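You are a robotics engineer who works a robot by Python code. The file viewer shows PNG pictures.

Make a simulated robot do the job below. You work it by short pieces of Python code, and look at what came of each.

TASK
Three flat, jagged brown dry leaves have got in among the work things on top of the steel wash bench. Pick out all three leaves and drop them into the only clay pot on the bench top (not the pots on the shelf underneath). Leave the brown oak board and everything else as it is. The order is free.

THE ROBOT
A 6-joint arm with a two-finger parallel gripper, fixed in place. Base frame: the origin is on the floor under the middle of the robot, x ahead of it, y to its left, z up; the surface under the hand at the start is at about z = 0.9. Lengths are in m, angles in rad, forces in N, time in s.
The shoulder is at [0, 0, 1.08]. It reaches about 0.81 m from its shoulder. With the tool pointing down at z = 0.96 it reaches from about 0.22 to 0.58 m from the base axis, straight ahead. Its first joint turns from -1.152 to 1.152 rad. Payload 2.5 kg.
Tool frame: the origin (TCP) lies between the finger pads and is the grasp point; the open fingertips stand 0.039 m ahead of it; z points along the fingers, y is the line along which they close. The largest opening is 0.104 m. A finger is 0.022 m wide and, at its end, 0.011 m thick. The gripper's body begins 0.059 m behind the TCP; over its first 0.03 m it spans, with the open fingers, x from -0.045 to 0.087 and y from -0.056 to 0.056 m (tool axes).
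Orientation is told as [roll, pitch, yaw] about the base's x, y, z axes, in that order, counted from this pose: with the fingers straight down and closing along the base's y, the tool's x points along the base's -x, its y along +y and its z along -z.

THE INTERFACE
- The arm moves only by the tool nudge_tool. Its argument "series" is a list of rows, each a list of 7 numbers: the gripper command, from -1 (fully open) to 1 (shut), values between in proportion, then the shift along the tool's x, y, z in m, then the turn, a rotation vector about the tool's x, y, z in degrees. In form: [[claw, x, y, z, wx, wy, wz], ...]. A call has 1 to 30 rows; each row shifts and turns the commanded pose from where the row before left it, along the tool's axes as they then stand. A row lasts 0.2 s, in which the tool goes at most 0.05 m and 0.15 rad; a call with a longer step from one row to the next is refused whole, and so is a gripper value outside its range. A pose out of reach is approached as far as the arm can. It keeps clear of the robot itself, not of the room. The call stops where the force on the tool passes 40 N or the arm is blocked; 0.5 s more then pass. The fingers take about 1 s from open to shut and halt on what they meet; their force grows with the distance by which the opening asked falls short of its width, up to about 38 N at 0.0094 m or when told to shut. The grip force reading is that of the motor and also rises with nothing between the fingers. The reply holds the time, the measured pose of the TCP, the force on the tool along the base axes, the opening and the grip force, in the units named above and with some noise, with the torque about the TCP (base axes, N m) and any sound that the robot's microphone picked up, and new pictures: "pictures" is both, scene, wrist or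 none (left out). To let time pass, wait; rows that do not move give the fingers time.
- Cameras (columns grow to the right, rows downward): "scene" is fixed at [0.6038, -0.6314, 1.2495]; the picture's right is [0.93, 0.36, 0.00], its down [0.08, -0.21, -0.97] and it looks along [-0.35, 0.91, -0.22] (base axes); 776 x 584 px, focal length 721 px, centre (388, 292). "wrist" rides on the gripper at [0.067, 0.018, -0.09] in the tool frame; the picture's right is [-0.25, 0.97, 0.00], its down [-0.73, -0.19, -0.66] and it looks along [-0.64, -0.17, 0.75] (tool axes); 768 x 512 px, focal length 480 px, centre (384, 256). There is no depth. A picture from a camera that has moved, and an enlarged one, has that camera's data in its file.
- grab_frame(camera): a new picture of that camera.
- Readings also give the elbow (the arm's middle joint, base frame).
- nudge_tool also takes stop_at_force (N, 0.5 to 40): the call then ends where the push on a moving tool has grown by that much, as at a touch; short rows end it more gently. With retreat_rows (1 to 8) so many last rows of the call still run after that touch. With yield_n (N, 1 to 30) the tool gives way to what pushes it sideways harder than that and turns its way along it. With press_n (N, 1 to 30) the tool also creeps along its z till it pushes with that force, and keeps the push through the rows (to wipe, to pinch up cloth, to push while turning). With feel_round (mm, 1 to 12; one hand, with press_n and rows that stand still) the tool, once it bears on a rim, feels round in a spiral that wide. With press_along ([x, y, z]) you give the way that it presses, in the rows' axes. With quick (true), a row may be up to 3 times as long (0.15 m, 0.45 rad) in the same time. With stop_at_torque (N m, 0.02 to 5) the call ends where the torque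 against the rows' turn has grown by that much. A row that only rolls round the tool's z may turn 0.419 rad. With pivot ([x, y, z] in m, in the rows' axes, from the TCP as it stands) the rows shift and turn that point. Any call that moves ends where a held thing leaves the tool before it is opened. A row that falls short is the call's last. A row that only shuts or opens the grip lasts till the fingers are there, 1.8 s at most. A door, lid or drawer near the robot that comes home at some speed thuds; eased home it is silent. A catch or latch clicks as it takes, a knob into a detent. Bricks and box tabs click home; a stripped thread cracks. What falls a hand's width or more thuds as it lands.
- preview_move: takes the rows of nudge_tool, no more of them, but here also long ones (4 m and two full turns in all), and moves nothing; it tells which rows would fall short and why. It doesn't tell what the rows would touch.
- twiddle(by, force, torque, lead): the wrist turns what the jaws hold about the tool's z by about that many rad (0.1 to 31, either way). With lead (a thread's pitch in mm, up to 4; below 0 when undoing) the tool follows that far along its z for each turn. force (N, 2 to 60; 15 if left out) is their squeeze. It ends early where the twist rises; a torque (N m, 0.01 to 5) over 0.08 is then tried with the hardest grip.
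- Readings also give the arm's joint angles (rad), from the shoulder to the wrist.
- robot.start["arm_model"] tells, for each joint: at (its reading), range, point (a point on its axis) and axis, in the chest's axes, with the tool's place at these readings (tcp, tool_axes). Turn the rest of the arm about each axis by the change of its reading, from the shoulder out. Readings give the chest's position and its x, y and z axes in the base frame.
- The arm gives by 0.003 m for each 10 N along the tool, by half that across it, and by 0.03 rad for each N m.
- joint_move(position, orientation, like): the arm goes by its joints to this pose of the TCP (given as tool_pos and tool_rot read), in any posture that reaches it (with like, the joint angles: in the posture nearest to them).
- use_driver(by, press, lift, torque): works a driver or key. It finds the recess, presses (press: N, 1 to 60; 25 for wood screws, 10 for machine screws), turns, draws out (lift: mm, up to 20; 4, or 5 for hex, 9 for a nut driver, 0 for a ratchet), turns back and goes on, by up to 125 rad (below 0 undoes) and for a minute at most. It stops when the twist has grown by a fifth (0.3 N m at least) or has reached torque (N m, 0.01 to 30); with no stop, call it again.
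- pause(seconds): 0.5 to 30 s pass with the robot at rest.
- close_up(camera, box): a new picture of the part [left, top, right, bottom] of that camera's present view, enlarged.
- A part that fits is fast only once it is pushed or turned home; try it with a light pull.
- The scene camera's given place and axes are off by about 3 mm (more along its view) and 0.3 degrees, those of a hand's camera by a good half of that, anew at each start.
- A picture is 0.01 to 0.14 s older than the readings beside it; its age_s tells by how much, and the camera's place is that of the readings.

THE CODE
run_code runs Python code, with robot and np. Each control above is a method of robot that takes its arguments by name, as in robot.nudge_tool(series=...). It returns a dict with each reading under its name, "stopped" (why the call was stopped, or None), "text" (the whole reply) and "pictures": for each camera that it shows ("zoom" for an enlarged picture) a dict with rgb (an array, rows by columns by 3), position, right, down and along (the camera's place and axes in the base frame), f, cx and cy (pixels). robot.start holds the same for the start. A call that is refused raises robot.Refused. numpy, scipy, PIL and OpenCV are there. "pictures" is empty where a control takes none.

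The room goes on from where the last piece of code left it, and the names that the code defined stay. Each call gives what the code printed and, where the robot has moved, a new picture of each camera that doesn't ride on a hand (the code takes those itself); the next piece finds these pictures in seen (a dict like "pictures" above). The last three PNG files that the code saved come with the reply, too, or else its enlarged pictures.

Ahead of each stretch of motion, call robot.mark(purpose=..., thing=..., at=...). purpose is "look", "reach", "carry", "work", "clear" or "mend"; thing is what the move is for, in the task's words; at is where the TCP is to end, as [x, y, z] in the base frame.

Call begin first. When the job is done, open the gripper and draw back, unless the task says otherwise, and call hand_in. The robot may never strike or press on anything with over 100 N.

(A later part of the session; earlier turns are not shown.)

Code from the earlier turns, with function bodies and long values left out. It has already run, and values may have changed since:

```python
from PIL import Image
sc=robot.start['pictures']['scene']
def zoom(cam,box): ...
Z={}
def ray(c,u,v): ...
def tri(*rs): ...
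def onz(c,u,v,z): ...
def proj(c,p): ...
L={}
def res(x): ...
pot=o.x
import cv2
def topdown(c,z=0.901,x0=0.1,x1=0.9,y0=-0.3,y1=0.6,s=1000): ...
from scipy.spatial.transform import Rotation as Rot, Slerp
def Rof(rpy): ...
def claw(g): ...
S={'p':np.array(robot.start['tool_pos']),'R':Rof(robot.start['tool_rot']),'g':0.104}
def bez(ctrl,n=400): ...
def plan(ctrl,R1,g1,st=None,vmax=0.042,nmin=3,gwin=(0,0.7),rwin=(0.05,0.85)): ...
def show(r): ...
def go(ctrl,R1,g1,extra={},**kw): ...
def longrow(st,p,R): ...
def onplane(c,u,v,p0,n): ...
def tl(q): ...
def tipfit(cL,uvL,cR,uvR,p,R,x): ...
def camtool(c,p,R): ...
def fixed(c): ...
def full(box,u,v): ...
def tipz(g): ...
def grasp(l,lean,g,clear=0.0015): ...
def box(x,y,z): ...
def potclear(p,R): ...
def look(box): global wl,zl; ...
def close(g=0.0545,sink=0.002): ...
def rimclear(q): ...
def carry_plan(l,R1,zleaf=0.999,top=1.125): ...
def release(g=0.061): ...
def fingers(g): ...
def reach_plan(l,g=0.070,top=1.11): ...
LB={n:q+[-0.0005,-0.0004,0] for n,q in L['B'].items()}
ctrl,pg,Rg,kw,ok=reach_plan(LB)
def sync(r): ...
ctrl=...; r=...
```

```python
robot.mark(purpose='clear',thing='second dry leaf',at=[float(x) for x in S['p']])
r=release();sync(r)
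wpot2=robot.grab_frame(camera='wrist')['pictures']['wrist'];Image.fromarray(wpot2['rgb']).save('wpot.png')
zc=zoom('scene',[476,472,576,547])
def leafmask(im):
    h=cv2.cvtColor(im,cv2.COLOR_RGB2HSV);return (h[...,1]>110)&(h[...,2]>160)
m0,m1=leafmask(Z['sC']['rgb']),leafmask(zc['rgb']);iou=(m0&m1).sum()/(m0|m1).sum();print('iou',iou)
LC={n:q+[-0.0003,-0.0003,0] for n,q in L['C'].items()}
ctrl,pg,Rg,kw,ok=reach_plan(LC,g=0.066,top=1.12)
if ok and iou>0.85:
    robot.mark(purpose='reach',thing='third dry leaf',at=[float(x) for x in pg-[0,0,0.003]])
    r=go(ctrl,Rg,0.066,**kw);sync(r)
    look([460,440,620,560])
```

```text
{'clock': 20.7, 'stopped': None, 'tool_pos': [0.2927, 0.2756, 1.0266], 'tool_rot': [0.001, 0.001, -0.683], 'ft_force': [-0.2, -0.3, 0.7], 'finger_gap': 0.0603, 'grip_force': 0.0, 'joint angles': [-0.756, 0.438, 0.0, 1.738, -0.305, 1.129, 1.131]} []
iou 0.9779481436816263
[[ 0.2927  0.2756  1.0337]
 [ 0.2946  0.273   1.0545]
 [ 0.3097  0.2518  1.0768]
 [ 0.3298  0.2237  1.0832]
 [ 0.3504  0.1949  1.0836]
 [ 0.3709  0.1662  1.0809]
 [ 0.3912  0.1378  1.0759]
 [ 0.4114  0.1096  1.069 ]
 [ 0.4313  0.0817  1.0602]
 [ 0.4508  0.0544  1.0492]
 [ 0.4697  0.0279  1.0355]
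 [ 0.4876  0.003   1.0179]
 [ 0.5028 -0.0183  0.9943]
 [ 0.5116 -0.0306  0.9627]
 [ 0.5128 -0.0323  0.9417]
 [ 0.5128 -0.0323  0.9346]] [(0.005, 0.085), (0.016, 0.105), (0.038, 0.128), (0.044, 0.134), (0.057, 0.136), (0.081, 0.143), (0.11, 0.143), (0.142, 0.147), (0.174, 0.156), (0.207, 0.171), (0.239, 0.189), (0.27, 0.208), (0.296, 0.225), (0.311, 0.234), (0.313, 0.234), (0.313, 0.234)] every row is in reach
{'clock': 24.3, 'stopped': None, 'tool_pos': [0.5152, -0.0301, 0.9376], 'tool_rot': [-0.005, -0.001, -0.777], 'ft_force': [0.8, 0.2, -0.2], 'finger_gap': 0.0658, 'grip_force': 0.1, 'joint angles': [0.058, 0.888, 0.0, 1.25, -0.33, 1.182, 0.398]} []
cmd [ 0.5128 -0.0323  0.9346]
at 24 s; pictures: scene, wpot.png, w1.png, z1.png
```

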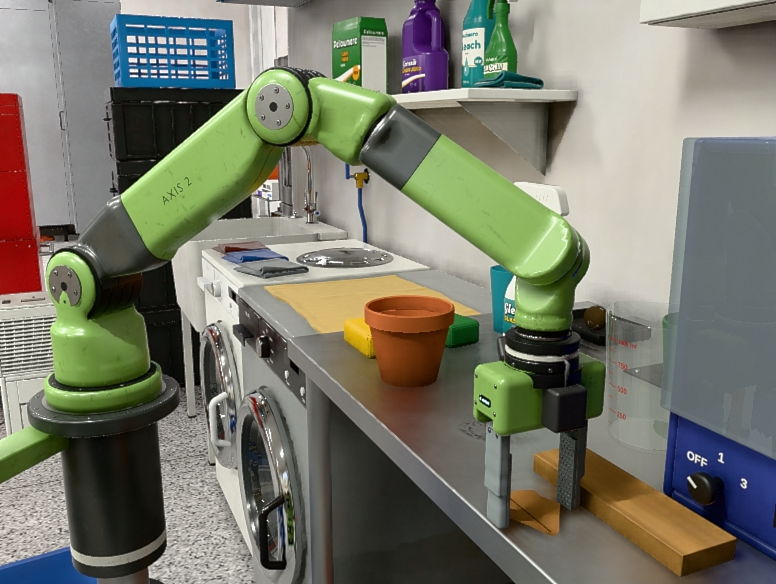

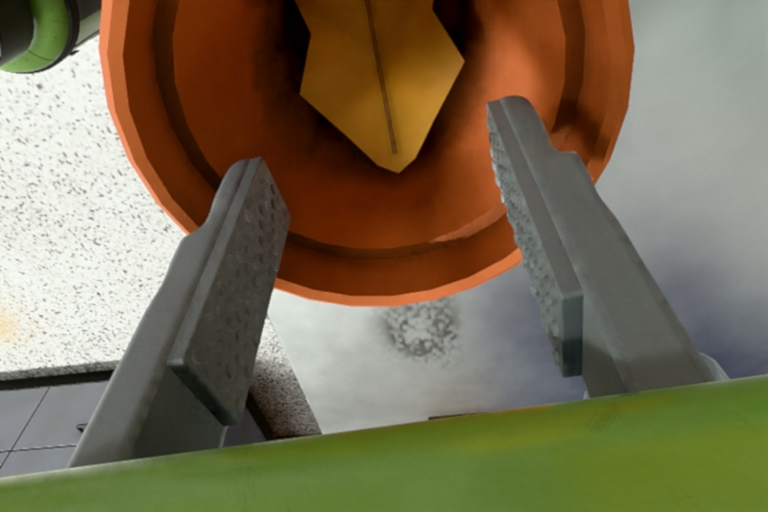

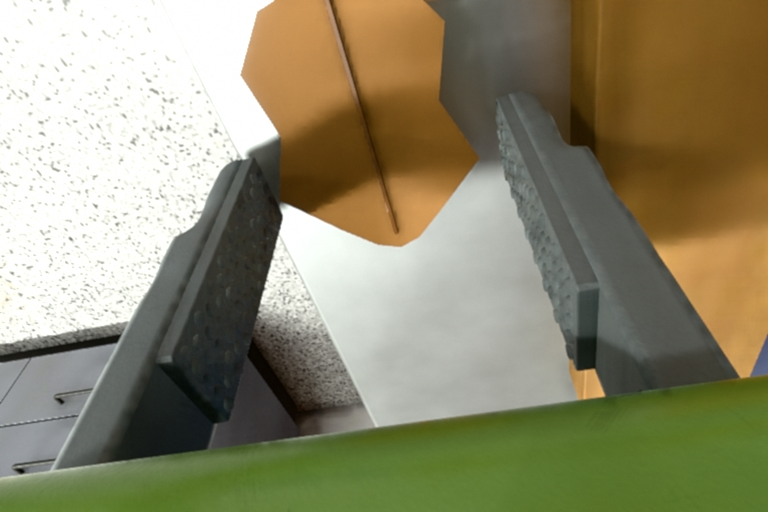

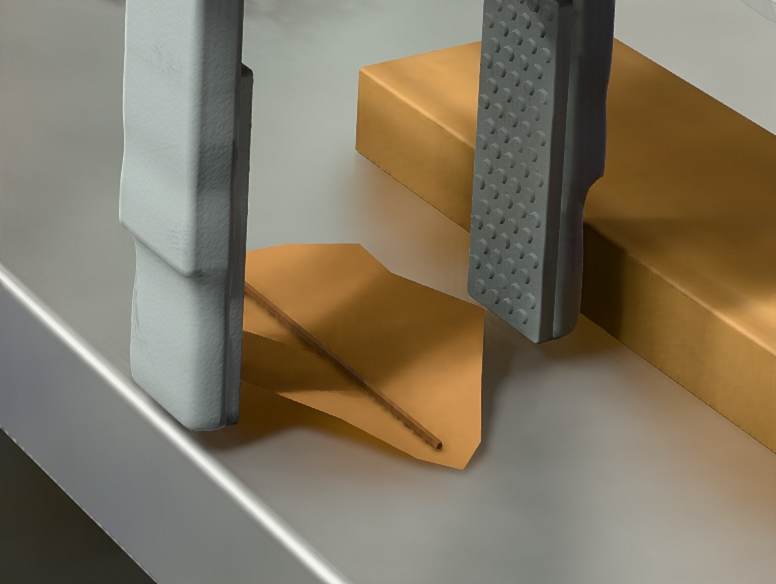

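```python
rows=[[claw(0.062),0,-0.002,0.003,0,0,0],[claw(0.053),0,-0.001,0.002,0,0,0],[claw(0.044),0,0,0.0007,0,0,0],[claw(0.044),0,0,0,0,0,0]]
r=robot.nudge_tool(series=rows);S['g']=0.044;show(r);sync(r)
if r['grip_force']>2.5 and r['finger_gap']>0.0445:
    ctrl,pe,c1,c2,ps,rows=carry_plan(LC,Rg,top=1.125,zleaf=1.001)
    t=robot.preview_move(series=rows)['text'];print(ps,np.array(c1),np.array(c2),t)
    if min(c1[:-3])>0.015 and min(c2)>0.012 and 'every row' in t:
        robot.mark(purpose='carry',thing='third dry leaf',at=[float(x) for x in pe])
        r=go(ctrl,Rg,S['g'],vmax=0.036);sync(r)
        look([335,250,485,363])
else: look([460,440,620,560])
```

```text
{'clock': 25.7, 'stopped': None, 'tool_pos': [0.5133, -0.0322, 0.9324], 'tool_rot': [-0.003, -0.003, -0.777], 'ft_force': [-0.3, 0.3, 0.5], 'finger_gap': 0.0459, 'grip_force': 6.6, 'joint angles': [0.063, 0.89, 0.0, 1.267, -0.321, 1.155, 0.403]} []
[[ 0.5133 -0.0322  0.9395]
 [ 0.5132 -0.032   0.9608]
 [ 0.5116 -0.0298  0.9962]
 [ 0.5057 -0.0215  1.0301]
 [ 0.493  -0.0037  1.0577]
 [ 0.4753  0.021   1.0758]
 [ 0.4556  0.0484  1.0867]
 [ 0.4353  0.0769  1.0931]
 [ 0.4148  0.1056  1.0964]
 [ 0.3941  0.1345  1.0975]
 [ 0.3735  0.1634  1.0966]
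 [ 0.3529  0.1921  1.0936]
 [ 0.3325  0.2207  1.0882]
 [ 0.3126  0.2485  1.0786]
 [ 0.2962  0.2715  1.0583]
 [ 0.2933  0.2756  1.0378]
 [ 0.2932  0.2757  1.0307]] [0.267 0.267 0.264 0.254 0.233 0.205 0.175 0.144 0.114 0.087 0.065 0.056
 0.055 0.042 0.02  0.008 0.008] [0.234 0.235 0.239 0.241 0.234 0.22  0.204 0.188 0.175 0.166 0.16  0.147
 0.139 0.13  0.109 0.089 0.082] every row is in reach
{'clock': 29.5, 'stopped': None, 'tool_pos': [0.2947, 0.2759, 1.0306], 'tool_rot': [0.003, 0.003, -0.785], 'ft_force': [-0.7, -0.2, -0.3], 'finger_gap': 0.0459, 'grip_force': 6.7, 'joint angles': [-0.752, 0.436, 0.0, 1.733, -0.307, 1.138, 1.227]} []
cmd [0.2932 0.2757 1.0307]
at 30 s; pictures: scene, w1.png, z1.png
```

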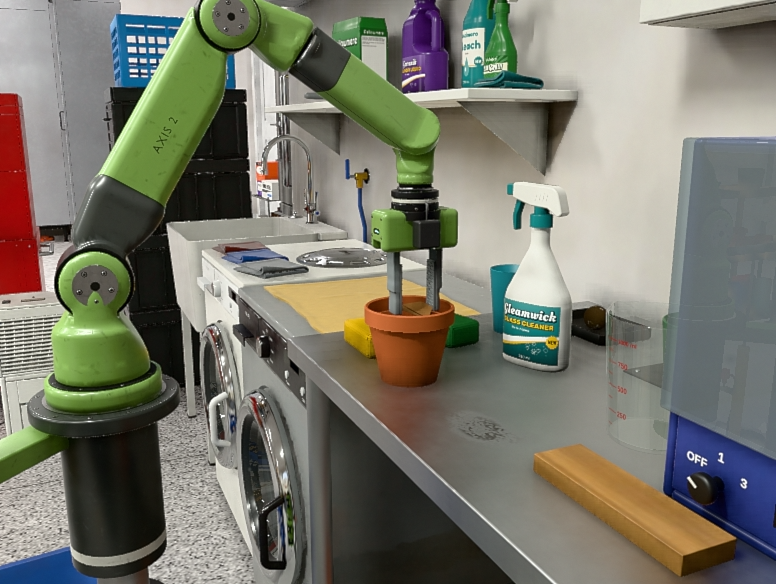

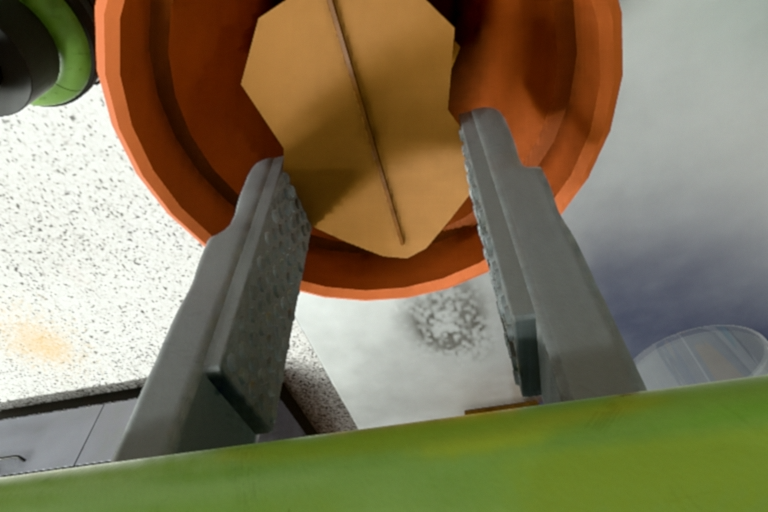

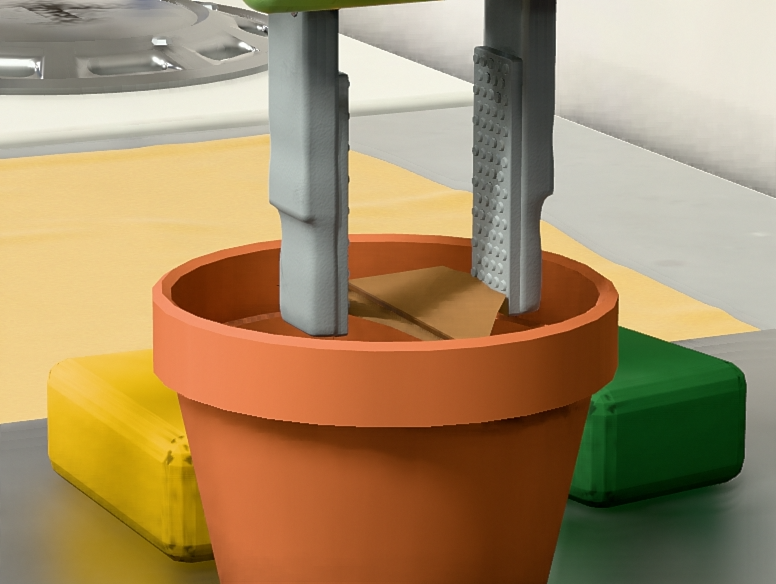

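```python
end=[0.215,0.295,1.21]
robot.mark(purpose='clear',thing='third dry leaf',at=end)
r=release();sync(r)
a=S['p'];ctrl=[[a[0],a[1],1.13],end];kw=dict(gwin=(0.3,0.9))
rows,st,ps=plan(ctrl,Rg,0.104,**kw);t=robot.preview_move(series=rows)['text'];print(t)
if 'every row' in t:
    r=go(ctrl,Rg,0.104,**kw);sync(r)
wl=robot.grab_frame(camera='wrist')['pictures']['wrist'];Image.fromarray(wl['rgb']).save('w1.png')
u,v=proj(wl,[pot[0],pot[1],0.96]);print(u,v)
top=max(0,int(v-80));zp=zoom('wrist',[int(u-120),top,int(u+120),top+160]);Image.fromarray(zp['rgb']).save('zp.png')
s2=robot.grab_frame(camera='scene')['pictures']['scene']
Image.fromarray(np.clip(np.abs(s2['rgb'].astype(int)-sc['rgb'])*3,0,255).astype('u1')).save('diff.png')
```

```text
{'clock': 30.3, 'stopped': None, 'tool_pos': [0.2949, 0.2757, 1.0303], 'tool_rot': [0.003, 0.003, -0.785], 'ft_force': [-0.6, -0.5, -0.3], 'finger_gap': 0.0613, 'grip_force': 0.1, 'joint angles': [-0.752, 0.436, 0.0, 1.735, -0.307, 1.136, 1.227]} []
every row is in reach
{'clock': 32.4, 'stopped': None, 'tool_pos': [0.2132, 0.2963, 1.2098], 'tool_rot': [-0.002, -0.002, -0.784], 'ft_force': [-0.5, 0.4, 0.5], 'finger_gap': 0.1041, 'grip_force': 0.0, 'joint angles': [-0.948, 0.208, 0.0, 1.386, -0.604, 1.883, 1.131]} []
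cmd [0.215 0.295 1.21 ]
463.0534286151222 57.2575221324239
at 32 s; pictures: scene, w1.png, zp.png, diff.png
```

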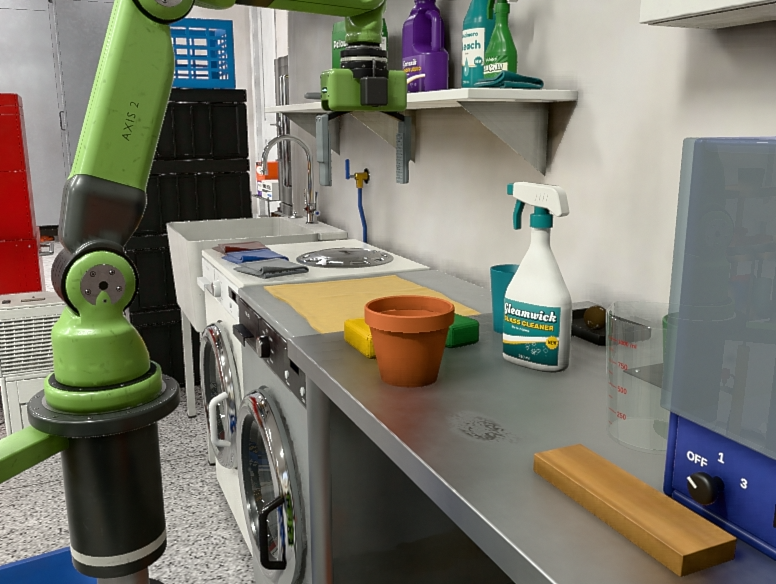

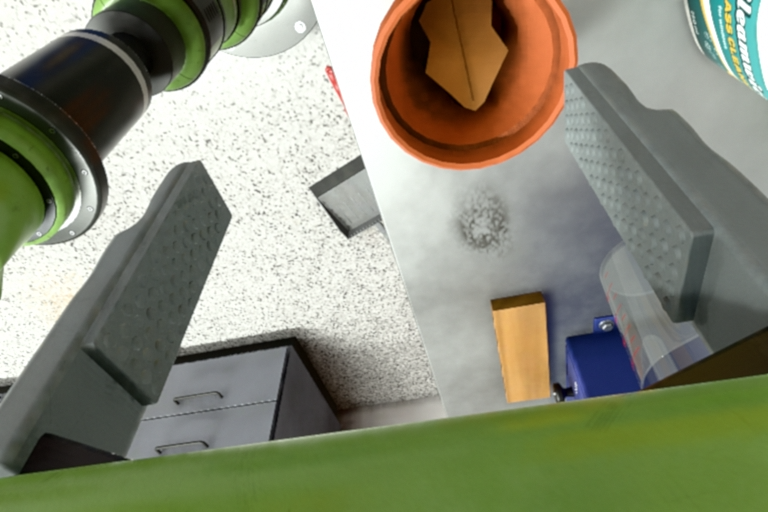

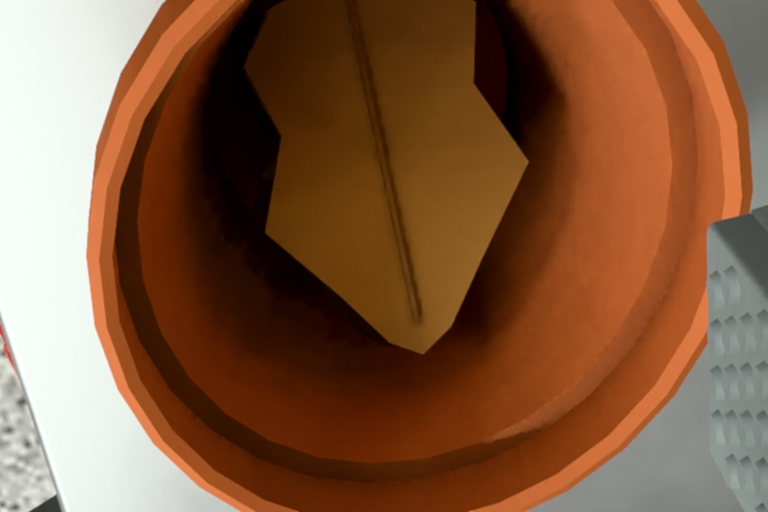

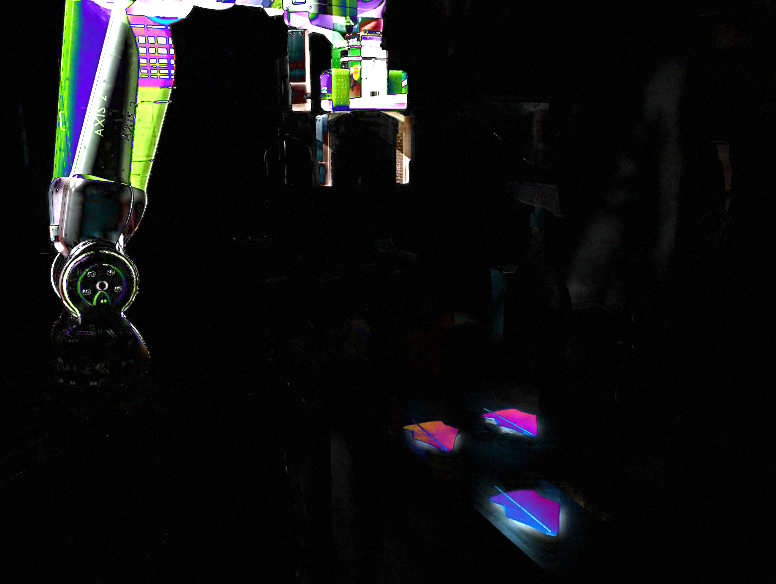

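Request:
hand_in()

```text
Handed in.
```

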